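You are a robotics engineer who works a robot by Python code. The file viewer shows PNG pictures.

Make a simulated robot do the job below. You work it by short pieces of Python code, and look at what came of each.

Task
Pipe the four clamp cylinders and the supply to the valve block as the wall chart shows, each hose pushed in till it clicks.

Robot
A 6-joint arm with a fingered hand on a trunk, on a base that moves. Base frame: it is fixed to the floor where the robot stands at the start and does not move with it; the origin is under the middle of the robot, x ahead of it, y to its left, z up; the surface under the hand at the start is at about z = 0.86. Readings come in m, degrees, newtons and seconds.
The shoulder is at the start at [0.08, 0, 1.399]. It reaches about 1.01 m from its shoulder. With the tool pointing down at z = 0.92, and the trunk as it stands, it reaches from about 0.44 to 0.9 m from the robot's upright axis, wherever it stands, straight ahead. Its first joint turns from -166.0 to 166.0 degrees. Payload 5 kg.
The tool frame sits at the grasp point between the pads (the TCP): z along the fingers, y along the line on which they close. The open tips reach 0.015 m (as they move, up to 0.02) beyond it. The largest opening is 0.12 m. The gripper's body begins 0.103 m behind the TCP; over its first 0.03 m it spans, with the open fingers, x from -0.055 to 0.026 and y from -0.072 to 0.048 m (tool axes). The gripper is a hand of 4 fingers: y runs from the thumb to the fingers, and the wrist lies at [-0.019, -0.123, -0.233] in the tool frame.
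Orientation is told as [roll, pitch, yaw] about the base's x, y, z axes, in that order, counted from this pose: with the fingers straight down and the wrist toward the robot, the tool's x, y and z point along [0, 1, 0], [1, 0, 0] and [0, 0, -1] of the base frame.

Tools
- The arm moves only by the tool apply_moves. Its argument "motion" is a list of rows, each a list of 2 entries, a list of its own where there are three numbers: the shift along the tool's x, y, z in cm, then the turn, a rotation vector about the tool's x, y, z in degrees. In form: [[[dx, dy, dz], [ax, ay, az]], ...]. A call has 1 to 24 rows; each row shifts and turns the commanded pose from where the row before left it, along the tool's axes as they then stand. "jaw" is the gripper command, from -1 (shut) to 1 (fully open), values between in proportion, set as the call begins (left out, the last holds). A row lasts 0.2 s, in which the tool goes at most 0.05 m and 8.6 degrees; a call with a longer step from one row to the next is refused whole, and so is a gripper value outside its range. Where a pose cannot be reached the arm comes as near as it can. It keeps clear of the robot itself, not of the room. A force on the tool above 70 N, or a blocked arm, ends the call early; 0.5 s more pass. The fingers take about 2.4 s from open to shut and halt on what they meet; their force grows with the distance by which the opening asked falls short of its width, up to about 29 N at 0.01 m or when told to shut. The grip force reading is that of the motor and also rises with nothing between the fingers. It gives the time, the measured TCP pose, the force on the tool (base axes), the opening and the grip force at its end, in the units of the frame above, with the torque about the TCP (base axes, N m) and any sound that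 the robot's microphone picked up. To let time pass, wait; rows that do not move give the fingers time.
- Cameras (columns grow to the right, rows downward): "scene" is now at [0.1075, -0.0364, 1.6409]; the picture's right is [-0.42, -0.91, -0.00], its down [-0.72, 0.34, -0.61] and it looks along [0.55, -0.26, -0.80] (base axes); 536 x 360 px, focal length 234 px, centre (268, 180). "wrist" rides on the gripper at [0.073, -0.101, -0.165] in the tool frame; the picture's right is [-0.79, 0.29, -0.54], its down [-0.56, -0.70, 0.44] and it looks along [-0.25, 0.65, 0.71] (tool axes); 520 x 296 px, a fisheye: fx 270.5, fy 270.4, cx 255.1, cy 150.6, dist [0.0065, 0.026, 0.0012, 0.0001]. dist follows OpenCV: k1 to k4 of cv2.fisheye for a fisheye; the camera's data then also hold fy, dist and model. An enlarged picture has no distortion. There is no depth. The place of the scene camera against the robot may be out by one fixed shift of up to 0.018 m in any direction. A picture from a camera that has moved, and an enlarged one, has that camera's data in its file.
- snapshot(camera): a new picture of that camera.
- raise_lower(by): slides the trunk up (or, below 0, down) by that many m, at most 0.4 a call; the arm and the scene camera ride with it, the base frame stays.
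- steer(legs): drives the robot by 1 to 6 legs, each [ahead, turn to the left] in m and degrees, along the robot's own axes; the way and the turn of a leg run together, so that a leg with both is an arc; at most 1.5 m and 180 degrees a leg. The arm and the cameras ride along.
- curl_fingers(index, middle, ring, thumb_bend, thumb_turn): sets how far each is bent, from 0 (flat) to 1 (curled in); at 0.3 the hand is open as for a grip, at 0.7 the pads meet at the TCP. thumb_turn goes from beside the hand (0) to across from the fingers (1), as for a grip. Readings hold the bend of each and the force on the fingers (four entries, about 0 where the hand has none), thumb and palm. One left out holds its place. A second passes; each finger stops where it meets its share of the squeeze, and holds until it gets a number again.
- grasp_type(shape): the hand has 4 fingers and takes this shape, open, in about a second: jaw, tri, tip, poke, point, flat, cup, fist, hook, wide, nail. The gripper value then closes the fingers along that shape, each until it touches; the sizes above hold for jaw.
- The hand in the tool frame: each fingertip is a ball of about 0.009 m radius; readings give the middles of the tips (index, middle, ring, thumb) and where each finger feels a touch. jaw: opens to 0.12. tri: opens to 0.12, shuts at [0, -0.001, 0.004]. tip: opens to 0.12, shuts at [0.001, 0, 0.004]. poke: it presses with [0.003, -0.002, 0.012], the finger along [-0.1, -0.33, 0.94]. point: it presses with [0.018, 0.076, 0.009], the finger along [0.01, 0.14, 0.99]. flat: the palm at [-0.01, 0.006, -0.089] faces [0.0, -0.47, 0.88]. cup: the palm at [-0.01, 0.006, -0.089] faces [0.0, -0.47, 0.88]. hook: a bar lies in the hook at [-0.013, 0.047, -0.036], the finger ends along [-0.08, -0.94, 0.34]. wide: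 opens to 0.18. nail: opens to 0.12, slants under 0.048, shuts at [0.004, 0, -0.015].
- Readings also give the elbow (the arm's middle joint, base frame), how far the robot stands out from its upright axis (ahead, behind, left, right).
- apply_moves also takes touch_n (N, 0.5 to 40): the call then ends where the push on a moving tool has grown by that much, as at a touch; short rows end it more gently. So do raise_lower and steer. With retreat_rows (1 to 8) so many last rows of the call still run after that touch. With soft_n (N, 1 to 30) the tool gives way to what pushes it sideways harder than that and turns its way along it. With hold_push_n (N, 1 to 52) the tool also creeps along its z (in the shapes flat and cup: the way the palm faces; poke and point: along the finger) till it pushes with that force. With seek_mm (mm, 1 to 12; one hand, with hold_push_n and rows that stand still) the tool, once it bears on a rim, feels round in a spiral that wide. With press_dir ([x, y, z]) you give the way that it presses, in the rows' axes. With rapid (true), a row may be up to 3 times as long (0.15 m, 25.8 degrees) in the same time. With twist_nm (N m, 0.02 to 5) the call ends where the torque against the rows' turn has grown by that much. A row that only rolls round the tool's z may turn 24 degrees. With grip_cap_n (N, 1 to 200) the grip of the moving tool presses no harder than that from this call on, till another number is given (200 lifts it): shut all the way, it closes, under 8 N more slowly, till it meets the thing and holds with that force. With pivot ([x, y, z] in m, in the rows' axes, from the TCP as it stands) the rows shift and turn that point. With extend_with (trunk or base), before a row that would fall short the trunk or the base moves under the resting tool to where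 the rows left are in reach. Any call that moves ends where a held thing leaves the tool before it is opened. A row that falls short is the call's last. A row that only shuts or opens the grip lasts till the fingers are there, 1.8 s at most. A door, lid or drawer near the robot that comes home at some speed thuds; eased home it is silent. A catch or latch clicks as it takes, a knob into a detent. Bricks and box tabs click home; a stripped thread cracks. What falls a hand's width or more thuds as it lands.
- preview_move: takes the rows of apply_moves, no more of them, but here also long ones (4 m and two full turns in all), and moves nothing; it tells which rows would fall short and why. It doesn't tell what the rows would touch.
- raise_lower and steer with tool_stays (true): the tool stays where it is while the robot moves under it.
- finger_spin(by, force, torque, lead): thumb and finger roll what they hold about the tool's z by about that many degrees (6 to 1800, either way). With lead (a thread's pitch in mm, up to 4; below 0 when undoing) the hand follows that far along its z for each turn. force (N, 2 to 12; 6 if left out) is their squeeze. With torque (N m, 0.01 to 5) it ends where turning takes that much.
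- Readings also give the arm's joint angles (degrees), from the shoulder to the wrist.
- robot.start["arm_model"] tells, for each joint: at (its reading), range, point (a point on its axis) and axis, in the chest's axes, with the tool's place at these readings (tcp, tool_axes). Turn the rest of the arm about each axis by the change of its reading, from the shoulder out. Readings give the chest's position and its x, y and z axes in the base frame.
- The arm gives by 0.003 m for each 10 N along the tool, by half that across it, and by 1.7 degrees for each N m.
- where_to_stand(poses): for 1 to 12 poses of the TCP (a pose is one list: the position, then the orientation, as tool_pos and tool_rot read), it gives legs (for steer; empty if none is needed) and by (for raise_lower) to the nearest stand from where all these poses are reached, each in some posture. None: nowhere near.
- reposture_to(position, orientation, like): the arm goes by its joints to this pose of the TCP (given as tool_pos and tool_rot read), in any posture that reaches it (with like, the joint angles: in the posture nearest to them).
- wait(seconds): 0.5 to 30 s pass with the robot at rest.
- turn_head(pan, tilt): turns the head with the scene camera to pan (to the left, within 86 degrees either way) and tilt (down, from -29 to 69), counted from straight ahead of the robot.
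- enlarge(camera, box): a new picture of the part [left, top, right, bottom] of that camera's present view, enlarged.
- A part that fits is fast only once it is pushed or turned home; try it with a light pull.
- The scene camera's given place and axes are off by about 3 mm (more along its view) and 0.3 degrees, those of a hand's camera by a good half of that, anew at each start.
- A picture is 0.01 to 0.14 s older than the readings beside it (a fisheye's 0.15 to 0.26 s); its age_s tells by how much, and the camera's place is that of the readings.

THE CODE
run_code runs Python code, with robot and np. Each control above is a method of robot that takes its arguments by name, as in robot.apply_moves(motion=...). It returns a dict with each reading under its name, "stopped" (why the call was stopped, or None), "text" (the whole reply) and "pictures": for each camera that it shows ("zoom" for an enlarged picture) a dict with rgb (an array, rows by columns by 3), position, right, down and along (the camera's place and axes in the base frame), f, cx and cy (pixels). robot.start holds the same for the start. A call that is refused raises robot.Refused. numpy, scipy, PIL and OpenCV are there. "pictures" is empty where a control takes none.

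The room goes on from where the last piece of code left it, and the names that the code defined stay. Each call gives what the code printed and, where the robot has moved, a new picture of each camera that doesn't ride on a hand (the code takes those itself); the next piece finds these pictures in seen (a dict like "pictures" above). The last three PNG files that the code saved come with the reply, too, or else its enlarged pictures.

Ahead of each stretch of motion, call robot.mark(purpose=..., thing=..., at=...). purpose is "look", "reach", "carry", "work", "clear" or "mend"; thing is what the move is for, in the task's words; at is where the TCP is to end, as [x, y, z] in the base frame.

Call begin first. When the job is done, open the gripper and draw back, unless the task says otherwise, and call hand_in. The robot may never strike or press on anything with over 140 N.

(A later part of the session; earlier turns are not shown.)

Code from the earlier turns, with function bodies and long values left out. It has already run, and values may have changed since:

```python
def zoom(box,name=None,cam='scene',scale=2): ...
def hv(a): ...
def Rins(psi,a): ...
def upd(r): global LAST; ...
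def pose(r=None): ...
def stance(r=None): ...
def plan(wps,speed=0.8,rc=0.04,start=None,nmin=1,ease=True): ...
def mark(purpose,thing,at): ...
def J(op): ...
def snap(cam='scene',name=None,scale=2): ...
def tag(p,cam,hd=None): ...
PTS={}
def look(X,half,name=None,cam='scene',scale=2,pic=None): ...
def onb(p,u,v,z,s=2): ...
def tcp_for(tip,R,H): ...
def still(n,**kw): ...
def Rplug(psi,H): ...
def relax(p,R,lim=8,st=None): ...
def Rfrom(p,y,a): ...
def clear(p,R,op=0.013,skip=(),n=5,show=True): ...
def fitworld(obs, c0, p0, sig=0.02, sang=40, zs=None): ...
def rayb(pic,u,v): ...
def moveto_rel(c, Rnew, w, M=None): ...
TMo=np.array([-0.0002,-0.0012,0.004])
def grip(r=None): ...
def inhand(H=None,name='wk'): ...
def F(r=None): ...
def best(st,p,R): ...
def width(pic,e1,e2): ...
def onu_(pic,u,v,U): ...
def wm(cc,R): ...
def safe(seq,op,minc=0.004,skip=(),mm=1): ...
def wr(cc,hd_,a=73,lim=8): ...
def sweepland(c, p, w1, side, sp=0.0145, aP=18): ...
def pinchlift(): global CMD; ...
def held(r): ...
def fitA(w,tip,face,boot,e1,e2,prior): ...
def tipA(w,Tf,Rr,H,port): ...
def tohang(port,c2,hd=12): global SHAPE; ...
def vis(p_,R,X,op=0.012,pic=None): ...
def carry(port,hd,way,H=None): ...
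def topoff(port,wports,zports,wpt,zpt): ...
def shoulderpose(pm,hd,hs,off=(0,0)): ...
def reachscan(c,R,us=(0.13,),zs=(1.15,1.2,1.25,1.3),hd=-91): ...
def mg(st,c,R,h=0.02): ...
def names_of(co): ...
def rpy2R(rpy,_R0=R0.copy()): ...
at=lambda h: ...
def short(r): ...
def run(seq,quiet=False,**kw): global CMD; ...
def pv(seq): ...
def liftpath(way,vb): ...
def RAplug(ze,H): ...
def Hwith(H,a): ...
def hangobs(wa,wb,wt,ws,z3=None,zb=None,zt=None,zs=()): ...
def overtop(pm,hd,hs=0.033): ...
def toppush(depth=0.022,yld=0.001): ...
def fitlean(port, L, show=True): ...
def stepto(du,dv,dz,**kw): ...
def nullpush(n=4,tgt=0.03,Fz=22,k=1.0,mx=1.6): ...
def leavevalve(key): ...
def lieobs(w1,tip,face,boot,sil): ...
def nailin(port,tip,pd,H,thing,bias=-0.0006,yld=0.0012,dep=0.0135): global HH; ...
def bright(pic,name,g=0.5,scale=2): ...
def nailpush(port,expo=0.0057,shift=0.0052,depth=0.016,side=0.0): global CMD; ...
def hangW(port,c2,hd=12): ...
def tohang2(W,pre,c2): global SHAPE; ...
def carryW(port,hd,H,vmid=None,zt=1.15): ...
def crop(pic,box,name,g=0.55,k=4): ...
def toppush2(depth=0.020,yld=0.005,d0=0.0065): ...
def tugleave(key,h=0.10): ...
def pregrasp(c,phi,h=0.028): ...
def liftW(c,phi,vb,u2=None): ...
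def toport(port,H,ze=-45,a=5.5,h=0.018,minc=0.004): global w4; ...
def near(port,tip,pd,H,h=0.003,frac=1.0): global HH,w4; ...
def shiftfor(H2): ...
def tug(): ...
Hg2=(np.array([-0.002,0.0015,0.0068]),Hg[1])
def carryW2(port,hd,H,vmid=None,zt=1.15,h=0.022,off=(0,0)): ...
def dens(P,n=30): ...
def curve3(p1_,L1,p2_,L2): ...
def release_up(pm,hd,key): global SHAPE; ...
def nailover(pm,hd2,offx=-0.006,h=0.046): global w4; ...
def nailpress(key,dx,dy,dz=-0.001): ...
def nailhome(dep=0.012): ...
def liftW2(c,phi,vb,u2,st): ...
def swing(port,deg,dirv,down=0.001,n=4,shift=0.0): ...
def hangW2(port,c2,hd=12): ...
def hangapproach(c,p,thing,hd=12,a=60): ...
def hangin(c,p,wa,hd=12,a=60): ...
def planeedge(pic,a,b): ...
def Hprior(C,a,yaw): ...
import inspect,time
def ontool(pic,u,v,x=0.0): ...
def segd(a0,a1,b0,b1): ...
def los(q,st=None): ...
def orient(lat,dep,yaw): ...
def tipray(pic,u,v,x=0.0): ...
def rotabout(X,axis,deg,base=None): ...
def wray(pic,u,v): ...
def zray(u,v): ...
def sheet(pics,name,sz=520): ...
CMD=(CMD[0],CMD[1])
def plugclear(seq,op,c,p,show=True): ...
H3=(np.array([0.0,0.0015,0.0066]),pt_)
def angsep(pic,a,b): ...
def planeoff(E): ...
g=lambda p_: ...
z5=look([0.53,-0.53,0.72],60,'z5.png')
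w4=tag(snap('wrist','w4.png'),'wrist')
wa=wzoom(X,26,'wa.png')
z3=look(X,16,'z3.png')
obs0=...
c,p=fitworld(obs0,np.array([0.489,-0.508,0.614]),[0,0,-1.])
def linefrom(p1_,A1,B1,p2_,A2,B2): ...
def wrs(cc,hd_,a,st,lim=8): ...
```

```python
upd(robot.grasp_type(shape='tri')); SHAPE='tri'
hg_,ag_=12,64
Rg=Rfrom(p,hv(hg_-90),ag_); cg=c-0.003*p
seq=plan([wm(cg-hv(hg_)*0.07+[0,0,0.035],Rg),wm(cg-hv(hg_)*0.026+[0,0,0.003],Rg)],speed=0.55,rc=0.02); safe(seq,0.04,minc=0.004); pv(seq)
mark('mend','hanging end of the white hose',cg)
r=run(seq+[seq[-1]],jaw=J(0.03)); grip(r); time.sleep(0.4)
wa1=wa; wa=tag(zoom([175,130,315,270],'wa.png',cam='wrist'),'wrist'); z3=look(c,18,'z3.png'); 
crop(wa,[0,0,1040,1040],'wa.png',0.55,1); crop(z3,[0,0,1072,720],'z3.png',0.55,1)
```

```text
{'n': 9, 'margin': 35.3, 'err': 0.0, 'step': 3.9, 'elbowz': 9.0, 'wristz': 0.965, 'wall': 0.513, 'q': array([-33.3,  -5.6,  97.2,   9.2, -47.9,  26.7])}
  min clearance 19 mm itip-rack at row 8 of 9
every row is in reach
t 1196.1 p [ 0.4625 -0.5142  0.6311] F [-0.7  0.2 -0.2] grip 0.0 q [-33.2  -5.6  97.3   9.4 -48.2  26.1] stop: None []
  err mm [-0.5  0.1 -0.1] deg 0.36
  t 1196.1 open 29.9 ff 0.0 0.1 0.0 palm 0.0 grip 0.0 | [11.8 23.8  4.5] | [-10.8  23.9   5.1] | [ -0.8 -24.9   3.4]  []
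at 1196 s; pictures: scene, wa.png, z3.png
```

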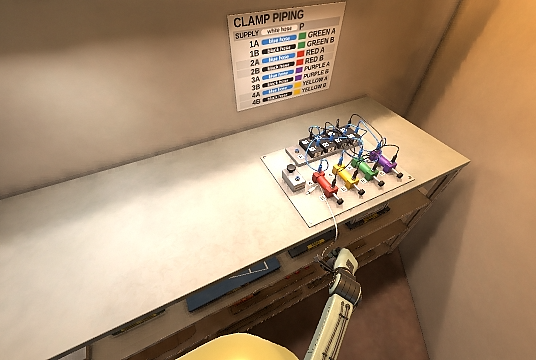

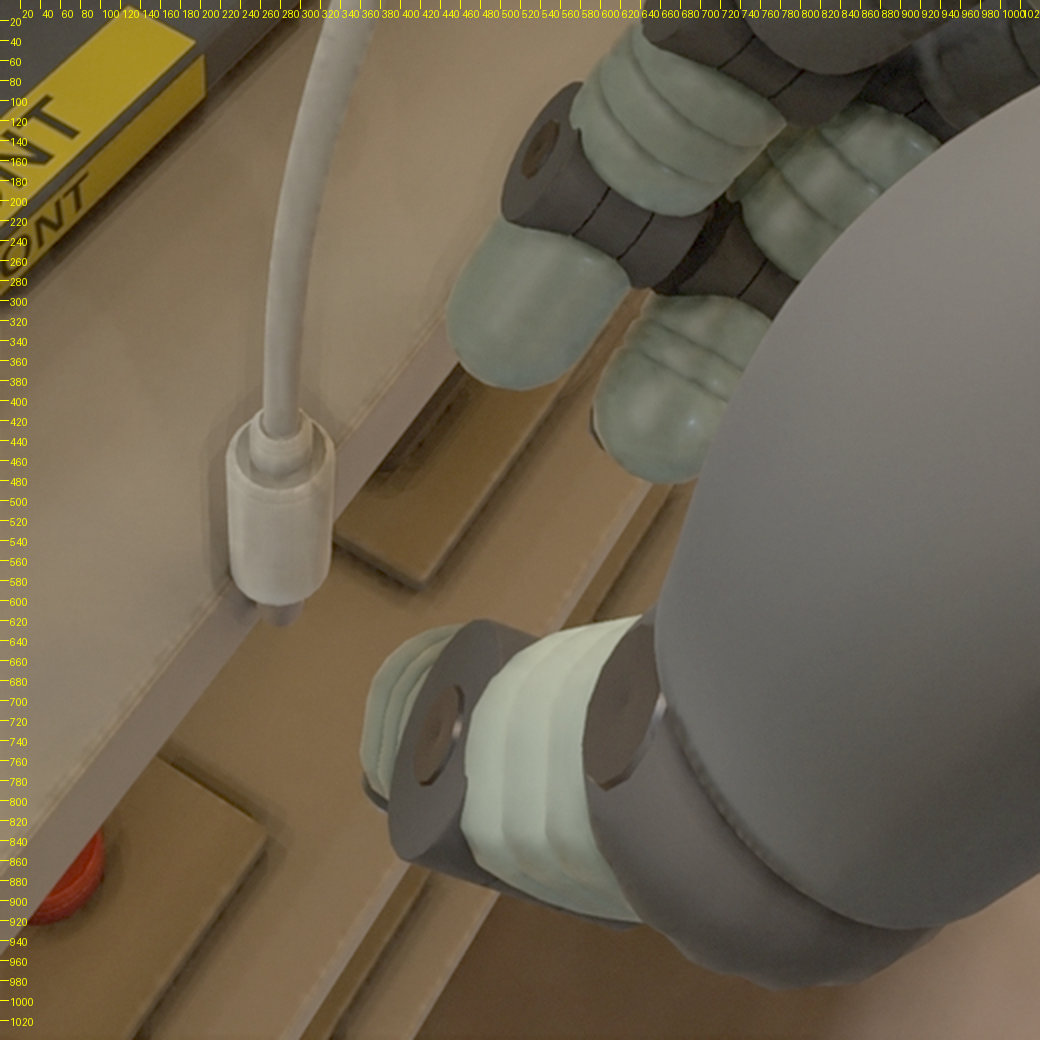

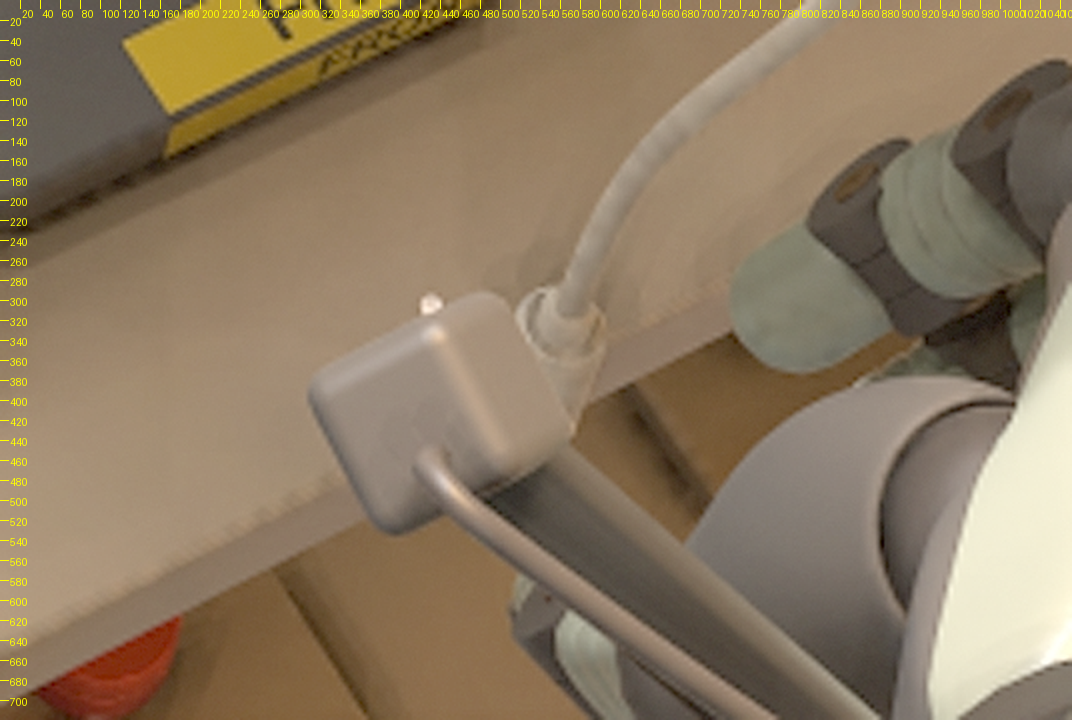

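```python
obs2=[(wa,'pt',282,424,0.0),(wa,'pt',280,606,0.0465),(wa,'sil',227,490,0.0061),(wa,'sil',230,560,0.0061),(wa,'sil',335,490,0.0061),(wa,'sil',331,560,0.0061),(z3,'pt',570,306,0.0),(z3,'sil',597,370,0.0061)]
c,p=fitworld(obs2+obs0[:6],c,p)
def edge2(p1_,A1,B1,p2_,A2,B2): return linefrom(p1_,A1,B1,p2_,A2,B2)
print('edge',edge2(wa1,(320,1030),(1035,155),wa,(0,858),(440,333)), np.round(onb(wa,225,590,0.605),4))
Rg=Rfrom(p,hv(hg_-90),ag_); e_=np.cross(Rg[:,1],p); cg=c-0.002*p+e_*0.0012
tg=moveto_rel(cg,Rg,wa,TMo); print(tg[0]-CMD[0]); clear(*tg,0.028); clear(*tg,0.006)
```

```text
C [ 0.493  -0.5074  0.6162] p [ 0.01   -0.0017 -0.9999] az -9.8 el -89.4 sd mm [0.7 0.7 1.7] deg [0.3 0.3] maxres 3.0
edge [ 0.5037 -0.5074  0.5846] [ 0.4972 -0.4975  0.605 ]
[ 0.0291  0.0047 -0.0103]
  clear: ['mtip-rack -1', 'ttip-rack 2', 'itip-rack 5', 'cam-table 17', 'middle-rack 18']
  clear: ['mtip-rack 1', 'ttip-rack 1', 'itip-rack 5', 'cam-table 17', 'middle-rack 19']
at 1196 s; pictures: none, as the robot has not moved
```

```python
cg=c-0.004*p+e_*0.0012
tg=moveto_rel(cg,Rg,wa,TMo); clear(*tg,0.028)
seq=plan([(tg[0]+[-0.008,-0.001,0.002],tg[1]),tg],speed=0.15,rc=0.004)
r=run(seq+[seq[-1]],touch_n=4); time.sleep(0.3); grip(r)
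wk=inhand(); crop(wk,[0,0,1040,1040],'wk.png',0.55,1); z3=look(c,16,'z3.png'); crop(z3,[0,0,1072,720],'z3.png',0.55,1)
```

```text
clear: ['mtip-rack -1', 'ttip-rack 4', 'itip-rack 7', 'cam-table 17', 'middle-rack 20']
t 1198.0 p [ 0.4917 -0.5096  0.6228] F [-0.2  0.7  0.2] grip 0.1 q [-37.6  -4.   93.9   5.2 -45.5  32.5] stop: None []
  err mm [-0.4  0.  -0.2] deg 0.19
  t 1198.0 open 29.9 ff 0.1 0.1 0.0 palm 0.1 grip 0.1 | [11.8 23.8  4.5] | [-10.8  23.9   5.1] | [ -0.8 -24.9   3.4]  []
at 1198 s; pictures: scene, wk.png, z3.png
```

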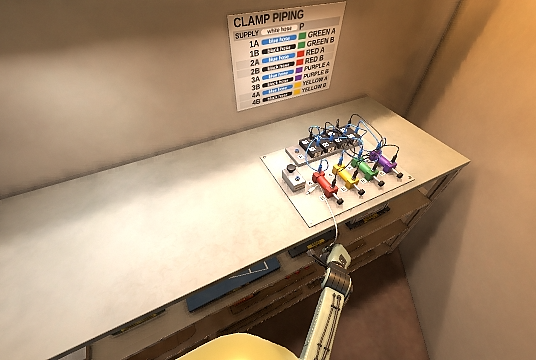

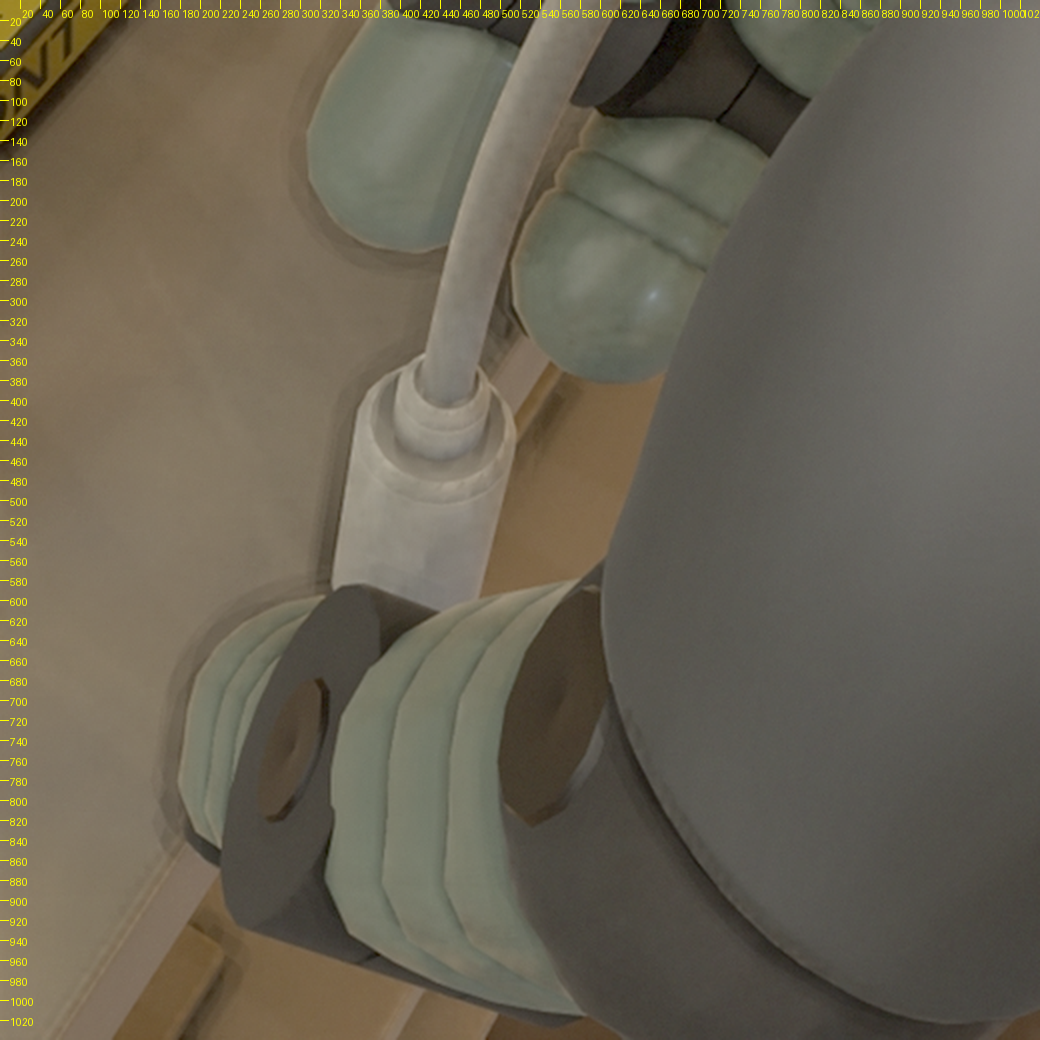

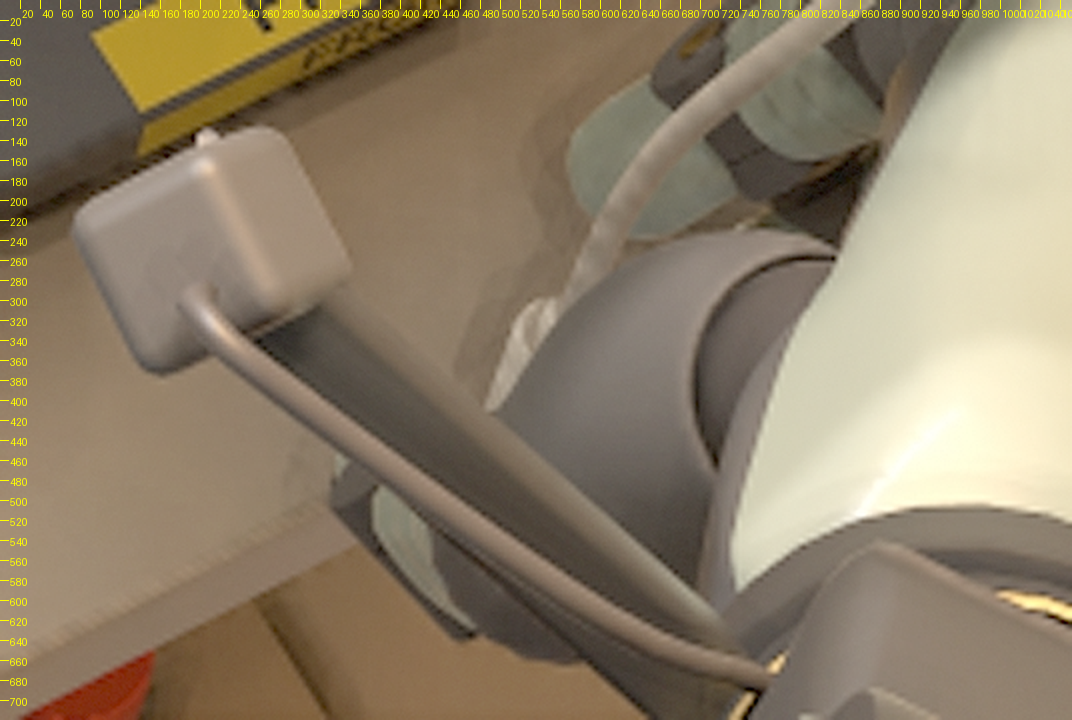

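```python
print(pose(), CMD)
```

```text
(array([ 0.4917, -0.5096,  0.6228]), array([[ 0.8741,  0.2041,  0.4408],
       [ 0.1846, -0.9789,  0.0871],
       [ 0.4493,  0.0052, -0.8934]])) (array([ 0.4921, -0.5096,  0.623 ]), array([[ 0.8755,  0.2014,  0.4393],
       [ 0.1823, -0.9795,  0.0857],
       [ 0.4476,  0.005 , -0.8942]]))
at 1198 s; pictures: none, as the robot has not moved
```

```python
mark('reach','white hose plug',CMD[0])
r=run([CMD]*4,jaw=J(0.0032),grip_cap_n=7); r=still(3); grip(r); print(F(r))
time.sleep(0.3); w4=tag(snap('wrist'),'wrist')
sheet([w4],'w.png')
```

```text
t 1200.2 p [ 0.4914 -0.5095  0.6229] F [-0.2 -0.6 -0.1] grip 5.4 q [-37.6  -4.   93.9   5.2 -45.5  32.5] stop: None []
  err mm [-0.7  0.1 -0.1] deg 0.19
  t 1201.2 open 6.0 ff 1.5 3.1 4.5 palm 0.0 grip 4.8 | [11.6 13.   4.4] d [-6.  -5.5 -3.1] | [-11.5  11.2   5. ] d [ 4.3 -5.6  0.9] | [ -0.6 -10.9   3.2] d [0.7 8.3 1.5]  []
[-0.2  0.  -0.1]
at 1201 s; pictures: scene, w.png
```

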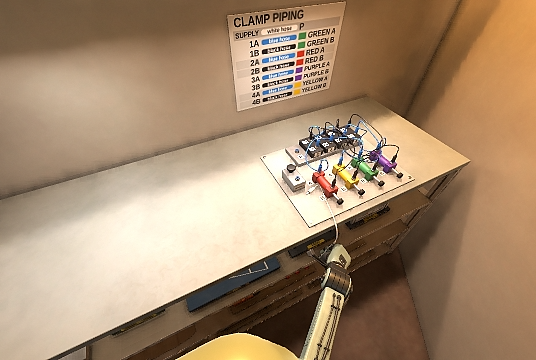

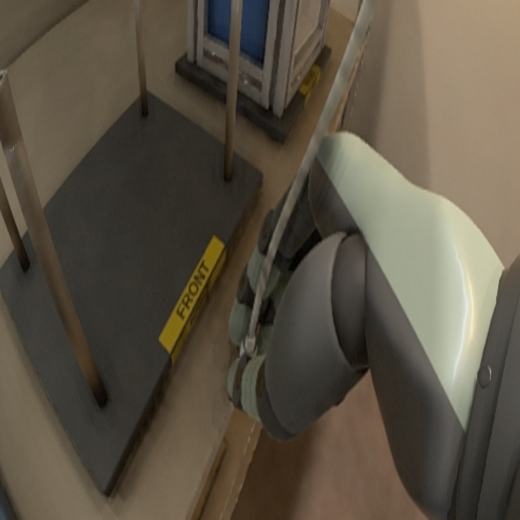

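```python
wk=inhand(H3,'wk')
print(H3, Hg2 if 'Hg2' in globals() else None)
```

```text
(array([0.    , 0.0015, 0.0066]), array([-0.2408, -0.0284,  0.9702])) (array([-0.002 ,  0.0015,  0.0068]), array([-0.2401, -0.12  ,  0.9633]))
at 1201 s; pictures: wk.png, wko.png
```

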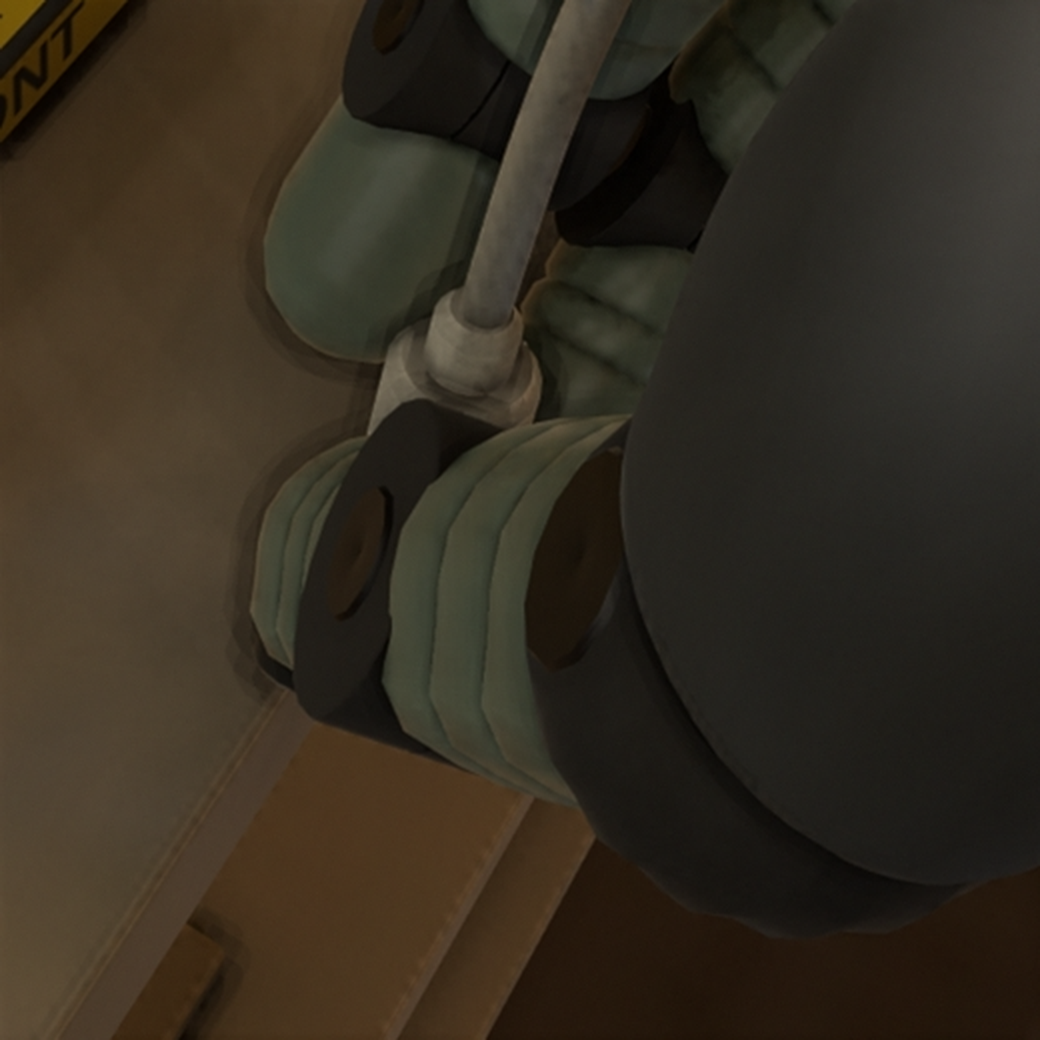

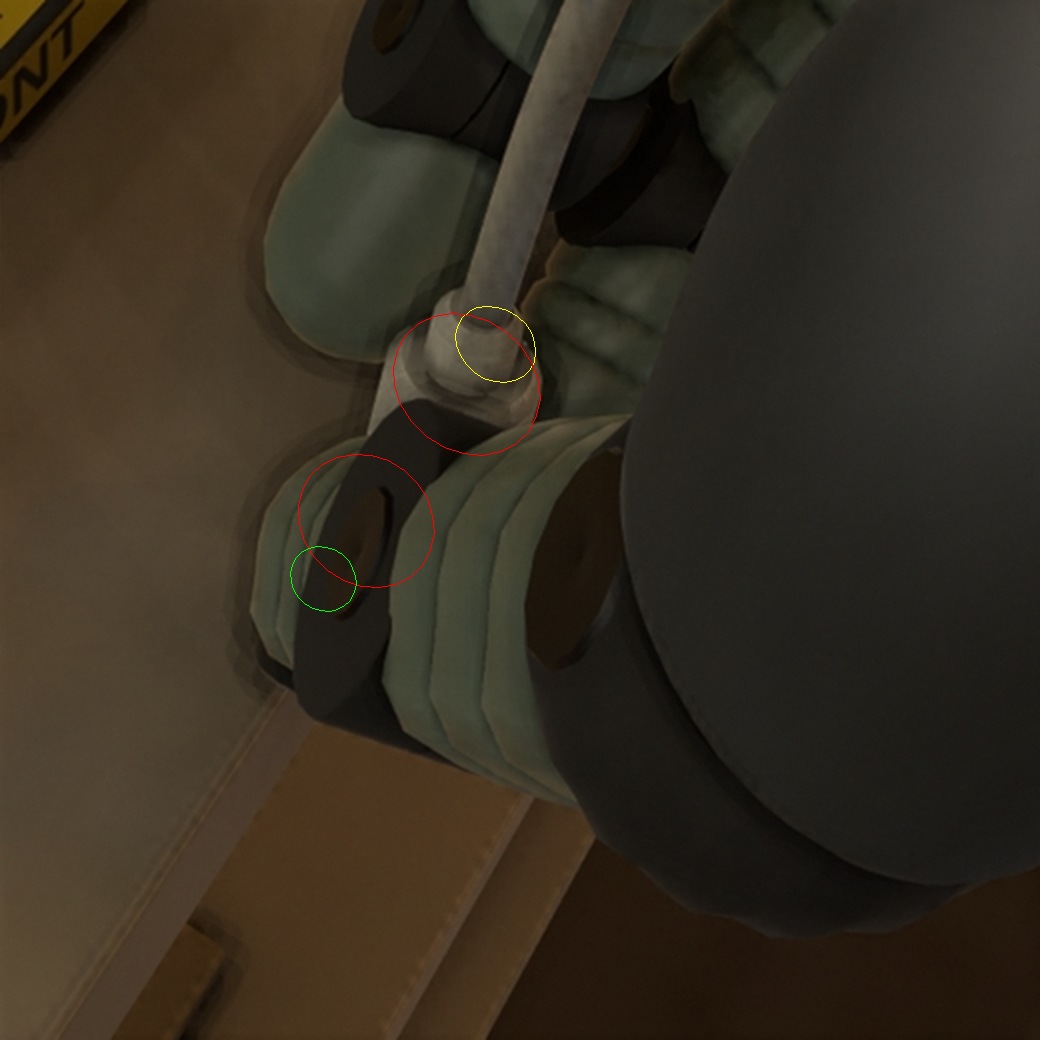

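```python
mark('carry','white hose to the SUPPLY port',PTS['S']+[0,0,0.03])
w1=(CMD[0]+np.array([-0.03,-0.005,0.03]),CMD[1])
seq=plan([w1,wr([0.41,-0.55,0.80],18,70),wr([0.44,-0.54,1.05],35,70)],speed=0.55,rc=0.05)
print(len(seq)); safe(seq,0.008,minc=0.003); pv(seq)
r=run(seq); grip(r); time.sleep(0.3)
wk=inhand(H3,'wk')
s=snap('scene'); print(s['rgb'].shape)
z=zoom([250,120,400,270],'z.png')
```

```text
19
{'n': 19, 'margin': 8.0, 'err': 0.0, 'step': 5.2, 'elbowz': 9.0, 'wristz': 1.219, 'wall': 0.559, 'q': array([ -20.3,   22.9,  138.1,   30.5, -107. ,   17.1])}
  min clearance 10 mm mtip-rack at row 0 of 19
every row is in reach
t 1205.5 p [ 0.4376 -0.5402  1.0527] F [ 0.5 -0.4  0.2] grip 4.1 q [ -20.2   22.8  138.1   30.8 -107.    17. ] stop: None []
  err mm [-1.2  0.7 -1.2] deg 0.25
  t 1205.5 open 4.3 ff 1.8 4.5 4.9 palm 0.0 grip 4.1 | [10.7 10.7  3.9] d [-4.  -2.  -3.2] | [-11.5  11.2   5. ] d [ 5.4 -4.1  1.6] | [ -0.6 -10.9   3.2] d [0.7 8.4 2.5]  []
(360, 536, 3)
at 1206 s; pictures: scene, wk.png, wko.png, z.png
```

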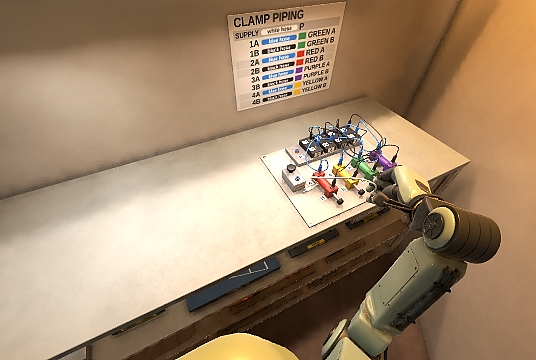

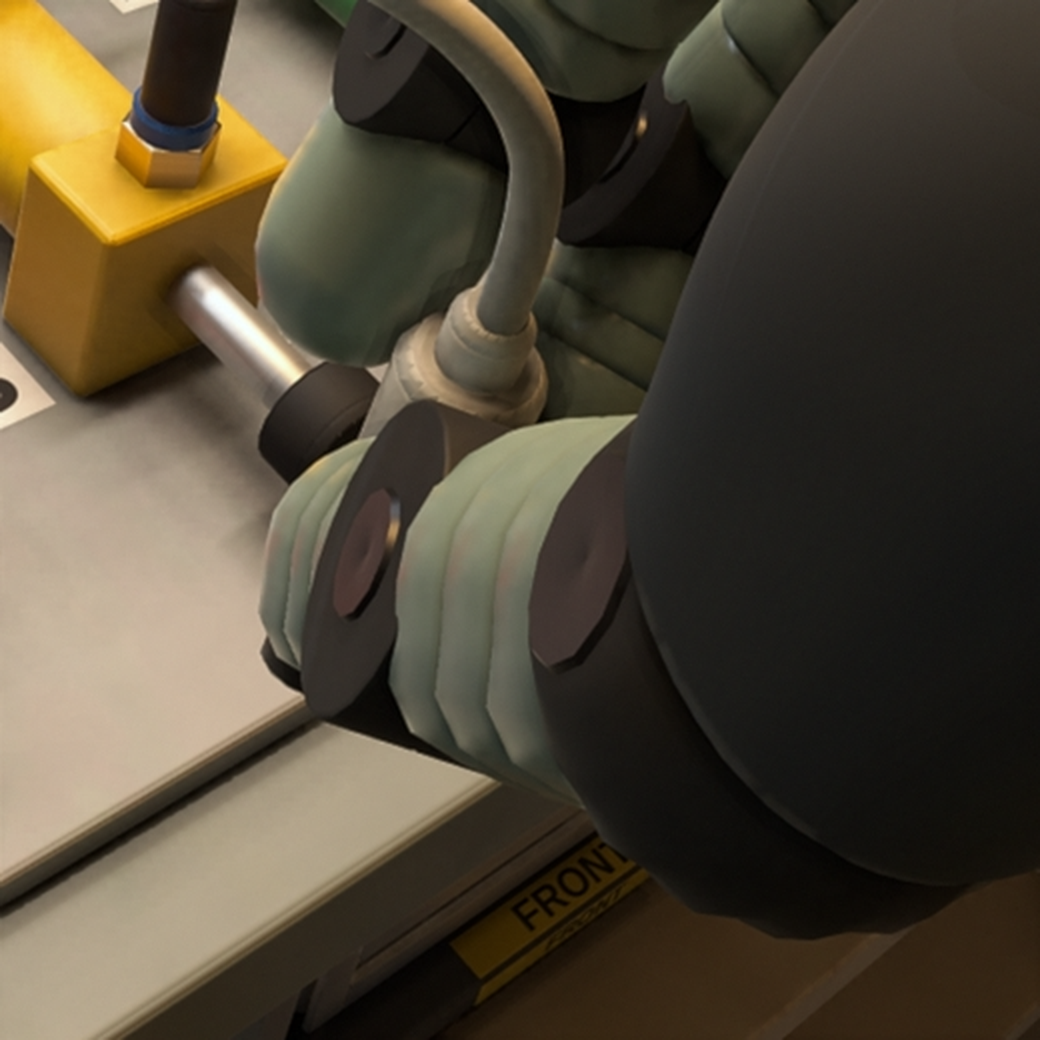

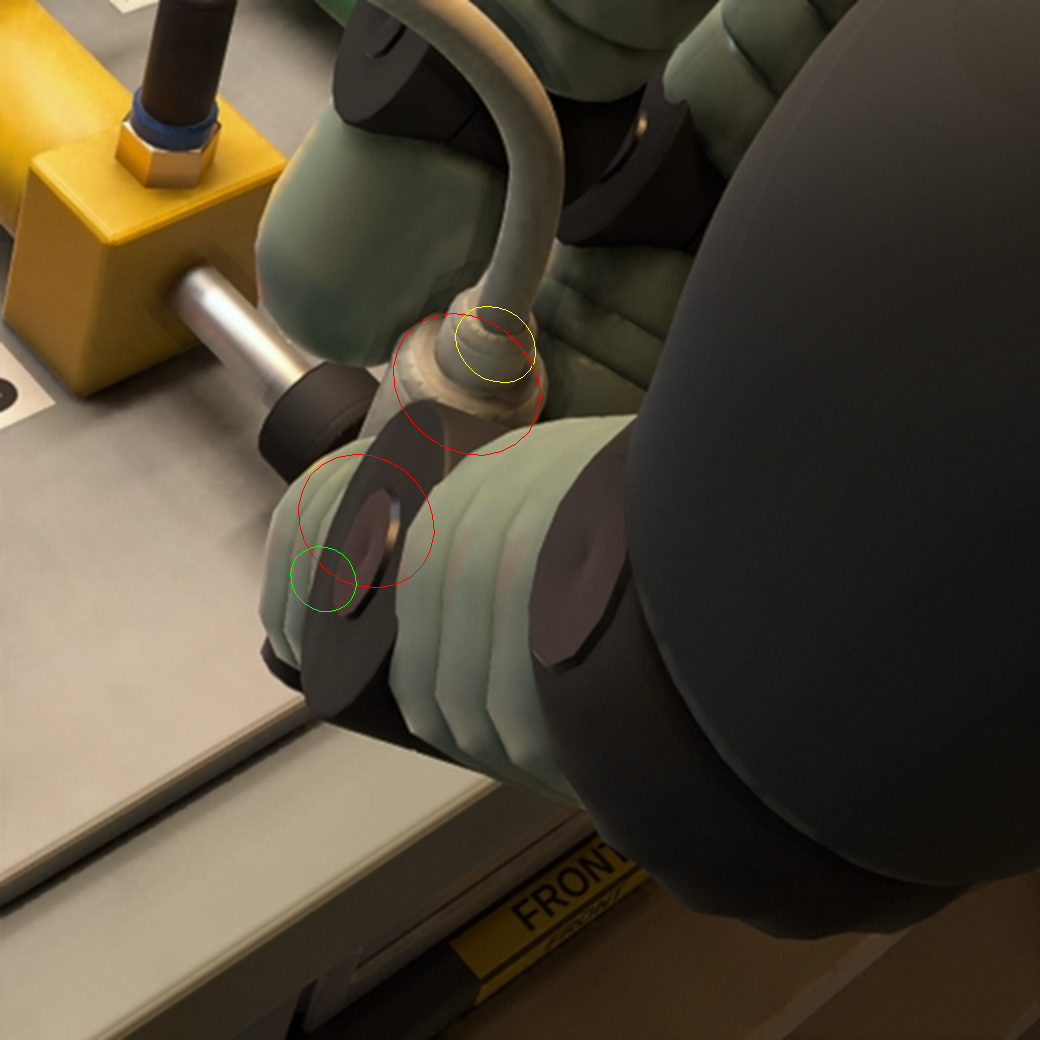

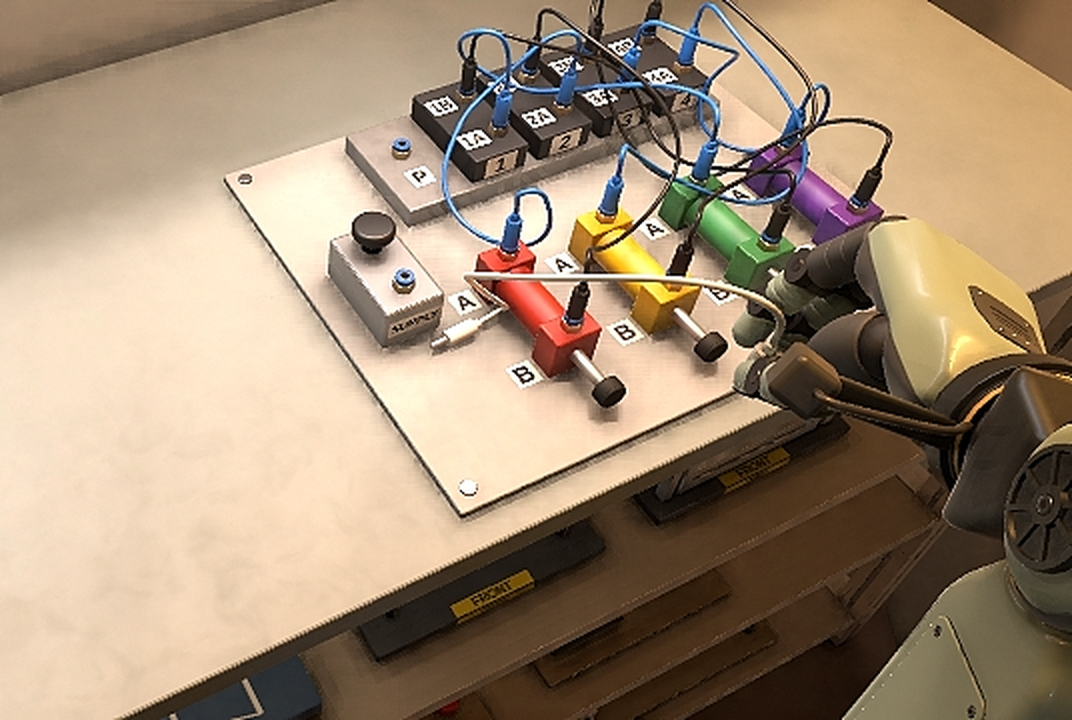

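```python
seq=plan([wr([0.56,-0.51,1.22],50,70),wr([0.60,-0.50,1.33],50,70)],speed=0.45,rc=0.05)
print(len(seq)); safe(seq,0.008,minc=0.003); pv(seq)
r=run(seq); grip(r); time.sleep(0.3)
wk=tag(zoom([205,160,305,260],'wk.png',cam='wrist'),'wrist')
z=zoom([230,30,440,240],'z.png')
```

```text
17
{'n': 17, 'margin': 6.4, 'err': 0.0, 'step': 2.6, 'elbowz': 9.0, 'wristz': 1.433, 'wall': 0.559, 'q': array([ -33.7,   58.8,  122.2,   40.5, -107.2,   31.3])}
  min clearance 159 mm itip-rBplug at row 0 of 17
every row is in reach
t 1209.8 p [ 0.5986 -0.4996  1.3326] F [ 0.9 -0.4  0.3] grip 2.8 q [ -33.7   58.7  122.4   40.5 -107.1   31.1] stop: None []
  err mm [ 0.5  1.4 -1. ] deg 0.36
  t 1209.8 open 3.8 ff 1.2 2.3 3.2 palm 0.0 grip 2.8 | [12.9 12.6  5.4] d [-6.9 -5.1 -2.8] | [-11.5   9.9   5.1] d [ 5.8 -4.2  3. ] | [ -0.3 -10.8   3.4] d [0.4 8.3 0.6]  []
at 1211 s; pictures: scene, wk.png, z.png
```

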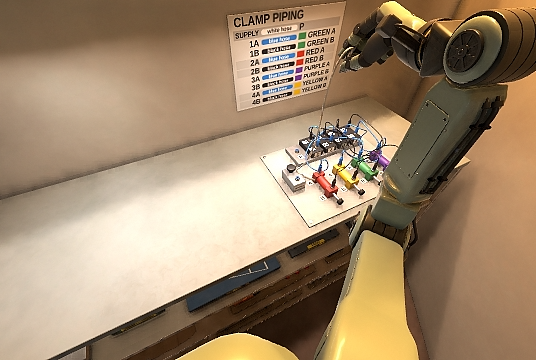

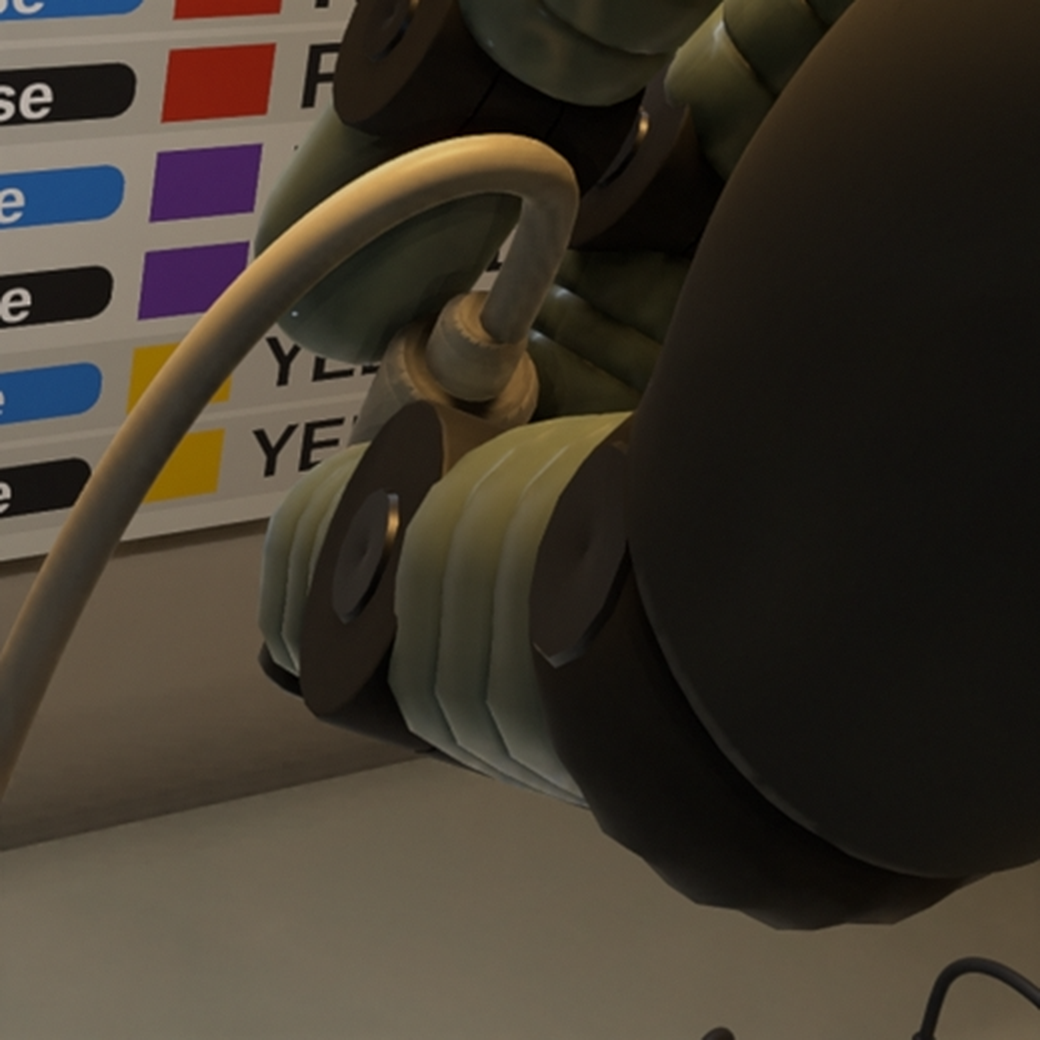

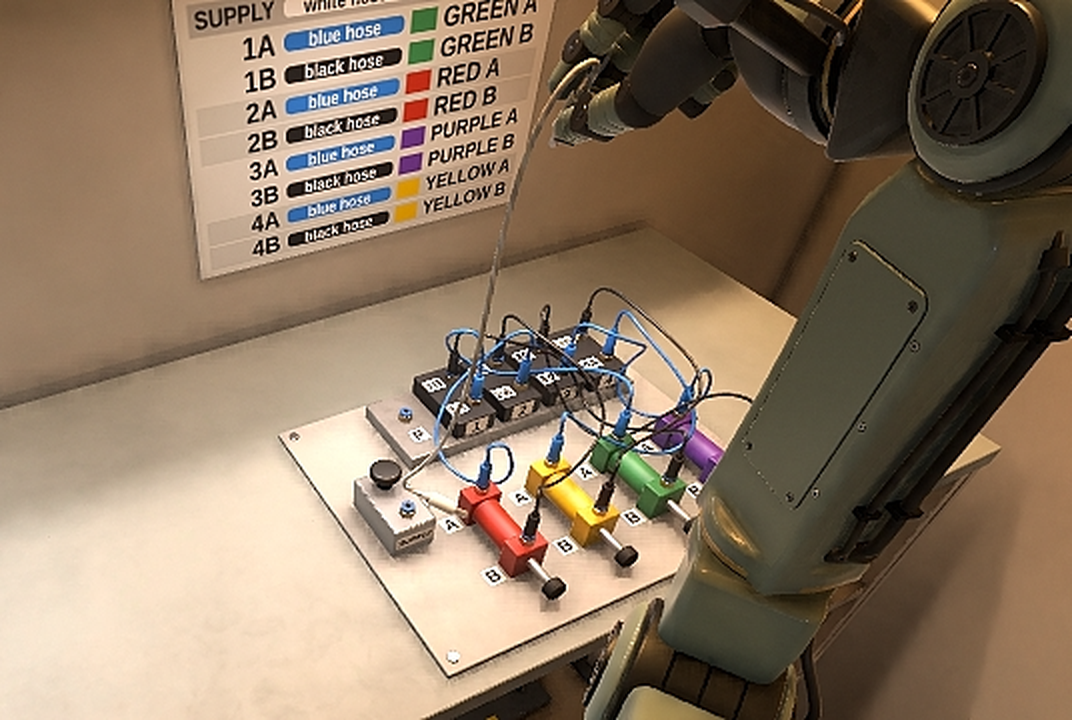

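```python
seq=plan([wr([0.48,-0.53,1.33],45,70),wr([0.37,-0.60,1.29],40,70),wr([0.36,-0.60,1.12],45,70)],speed=0.45,rc=0.05)
print(len(seq)); safe(seq,0.008,minc=0.003); pv(seq)
r=run(seq); grip(r); time.sleep(0.3)
w4=tag(snap('wrist'),'wrist'); sheet([w4],'w.png')
z=zoom([250,120,460,330],'z.png')
```

```text
21
{'n': 21, 'margin': 7.2, 'err': 0.0, 'step': 3.3, 'elbowz': 9.0, 'wristz': 1.43, 'wall': 0.435, 'q': array([  -2.2,   33.4,  129.7,   53.9, -106.8,   11.1])}
  min clearance 266 mm itip-rBplug at row 20 of 21
every row is in reach
t 1216.1 p [ 0.3577 -0.6008  1.126 ] F [ 1.  -0.9 -0.5] grip 3.3 q [  -2.3   33.5  129.7   53.8 -107.    11.2] stop: None []
  err mm [-1.  -0.   2.1] deg 0.21
  t 1216.1 open 4.4 ff 1.4 2.2 2.4 palm 0.0 grip 3.3 | [10.4 12.9  5.6] d [-4.1 -5.6 -2.7] | [-11.6  11.    5. ] d [ 6.3 -4.7  2.6] | [ -0.3 -10.8   3.4] d [0.6 8.3 1.1]  []
at 1217 s; pictures: scene, w.png, z.png
```

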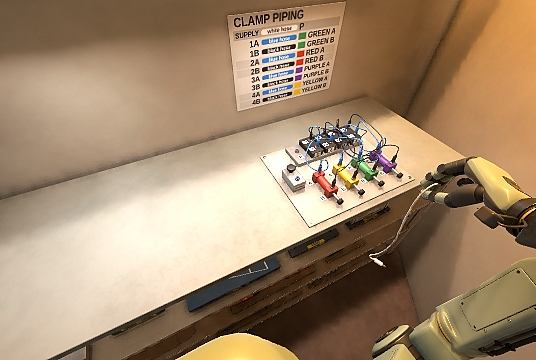

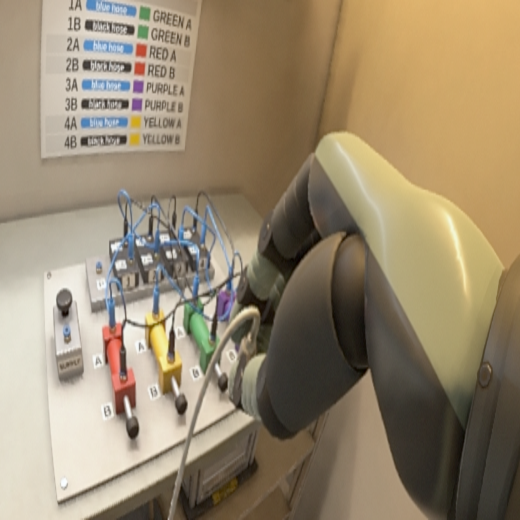

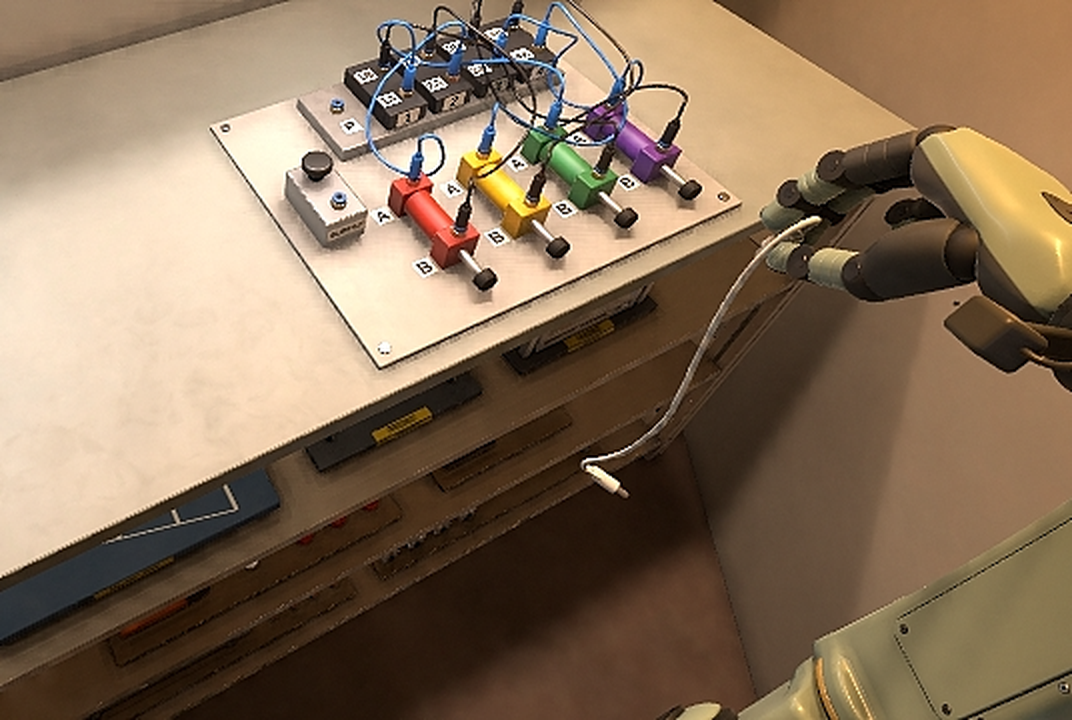

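```python
key='S'; port=PTS['S']
Rq=Rplug(88,H3)
tg=tcp_for(port+[0,0,0.014],Rq,H3); print(tg)
tg=(tg,Rq) if not isinstance(tg,tuple) else tg
seq=plan([wr([0.50,-0.52,1.08],72,70),(tg[0]+[-0.04,-0.005,0.07],Rq),(tg[0]+[0,0,0.025],Rq),tg],speed=0.45,rc=0.04)
print(len(seq)); safe(seq,0.008,minc=0.003); pv(seq)
```

```text
[ 0.6781 -0.4781  0.9699]
21
{'n': 21, 'margin': 1.1, 'err': 0.0, 'step': 4.0, 'elbowz': 1.072, 'wristz': 1.266, 'wall': 0.446, 'q': array([ -45.2,   42.2,   88.8,   35.8, -104.6,  -20.9])}
  min clearance 27 mm mtip-knob at row 20 of 21
every row is in reach
at 1219 s; pictures: scene
```

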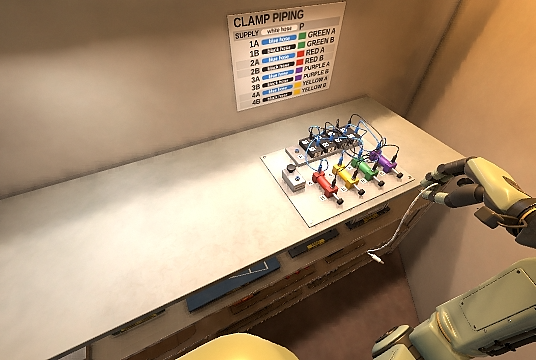

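```python
seq=plan([wr([0.50,-0.52,1.08],72,70),wr(tg[0]+[-0.05,-0.005,0.07],86,72),(tg[0]+[-0.004,0,0.02],Rq),tg],speed=0.45,rc=0.04)
print(len(seq)); safe(seq,0.008,minc=0.003,mm=4); pv(seq)
r=run(seq+[seq[-1]]); grip(r); time.sleep(0.35)
w4=tag(snap('wrist'),'wrist'); sheet([w4],'w.png')
z=zoom([250,120,400,270],'z.png')
wk=inhand(None,'wk')
```

```text
20
{'n': 20, 'margin': 7.3, 'err': 0.0, 'step': 4.5, 'elbowz': 1.072, 'wristz': 1.266, 'wall': 0.446, 'q': array([ -45.2,   42.2,   88.8,   35.8, -104.6,  -20.9])}
  min clearance 27 mm mtip-knob at row 19 of 20
every row is in reach
t 1225.6 p [ 0.6794 -0.4786  0.9707] F [0.2 0.4 0.6] grip 2.8 q [ -45.2   42.1   89.1   35.9 -104.6  -20.8] stop: None []
  err mm [ 1.3 -0.4  0.8] deg 0.31
  t 1225.6 open 4.4 ff 1.3 2.1 2.5 palm 0.1 grip 2.8 | [10.4 12.9  5.6] d [-4.4 -5.8 -2.6] | [-11.6  11.    5. ] d [ 6.7 -4.8  0.9] | [ -0.3 -10.8   3.4] d [2.1 8.  0.9]  []
at 1226 s; pictures: scene, w.png, z.png, wk.png
```

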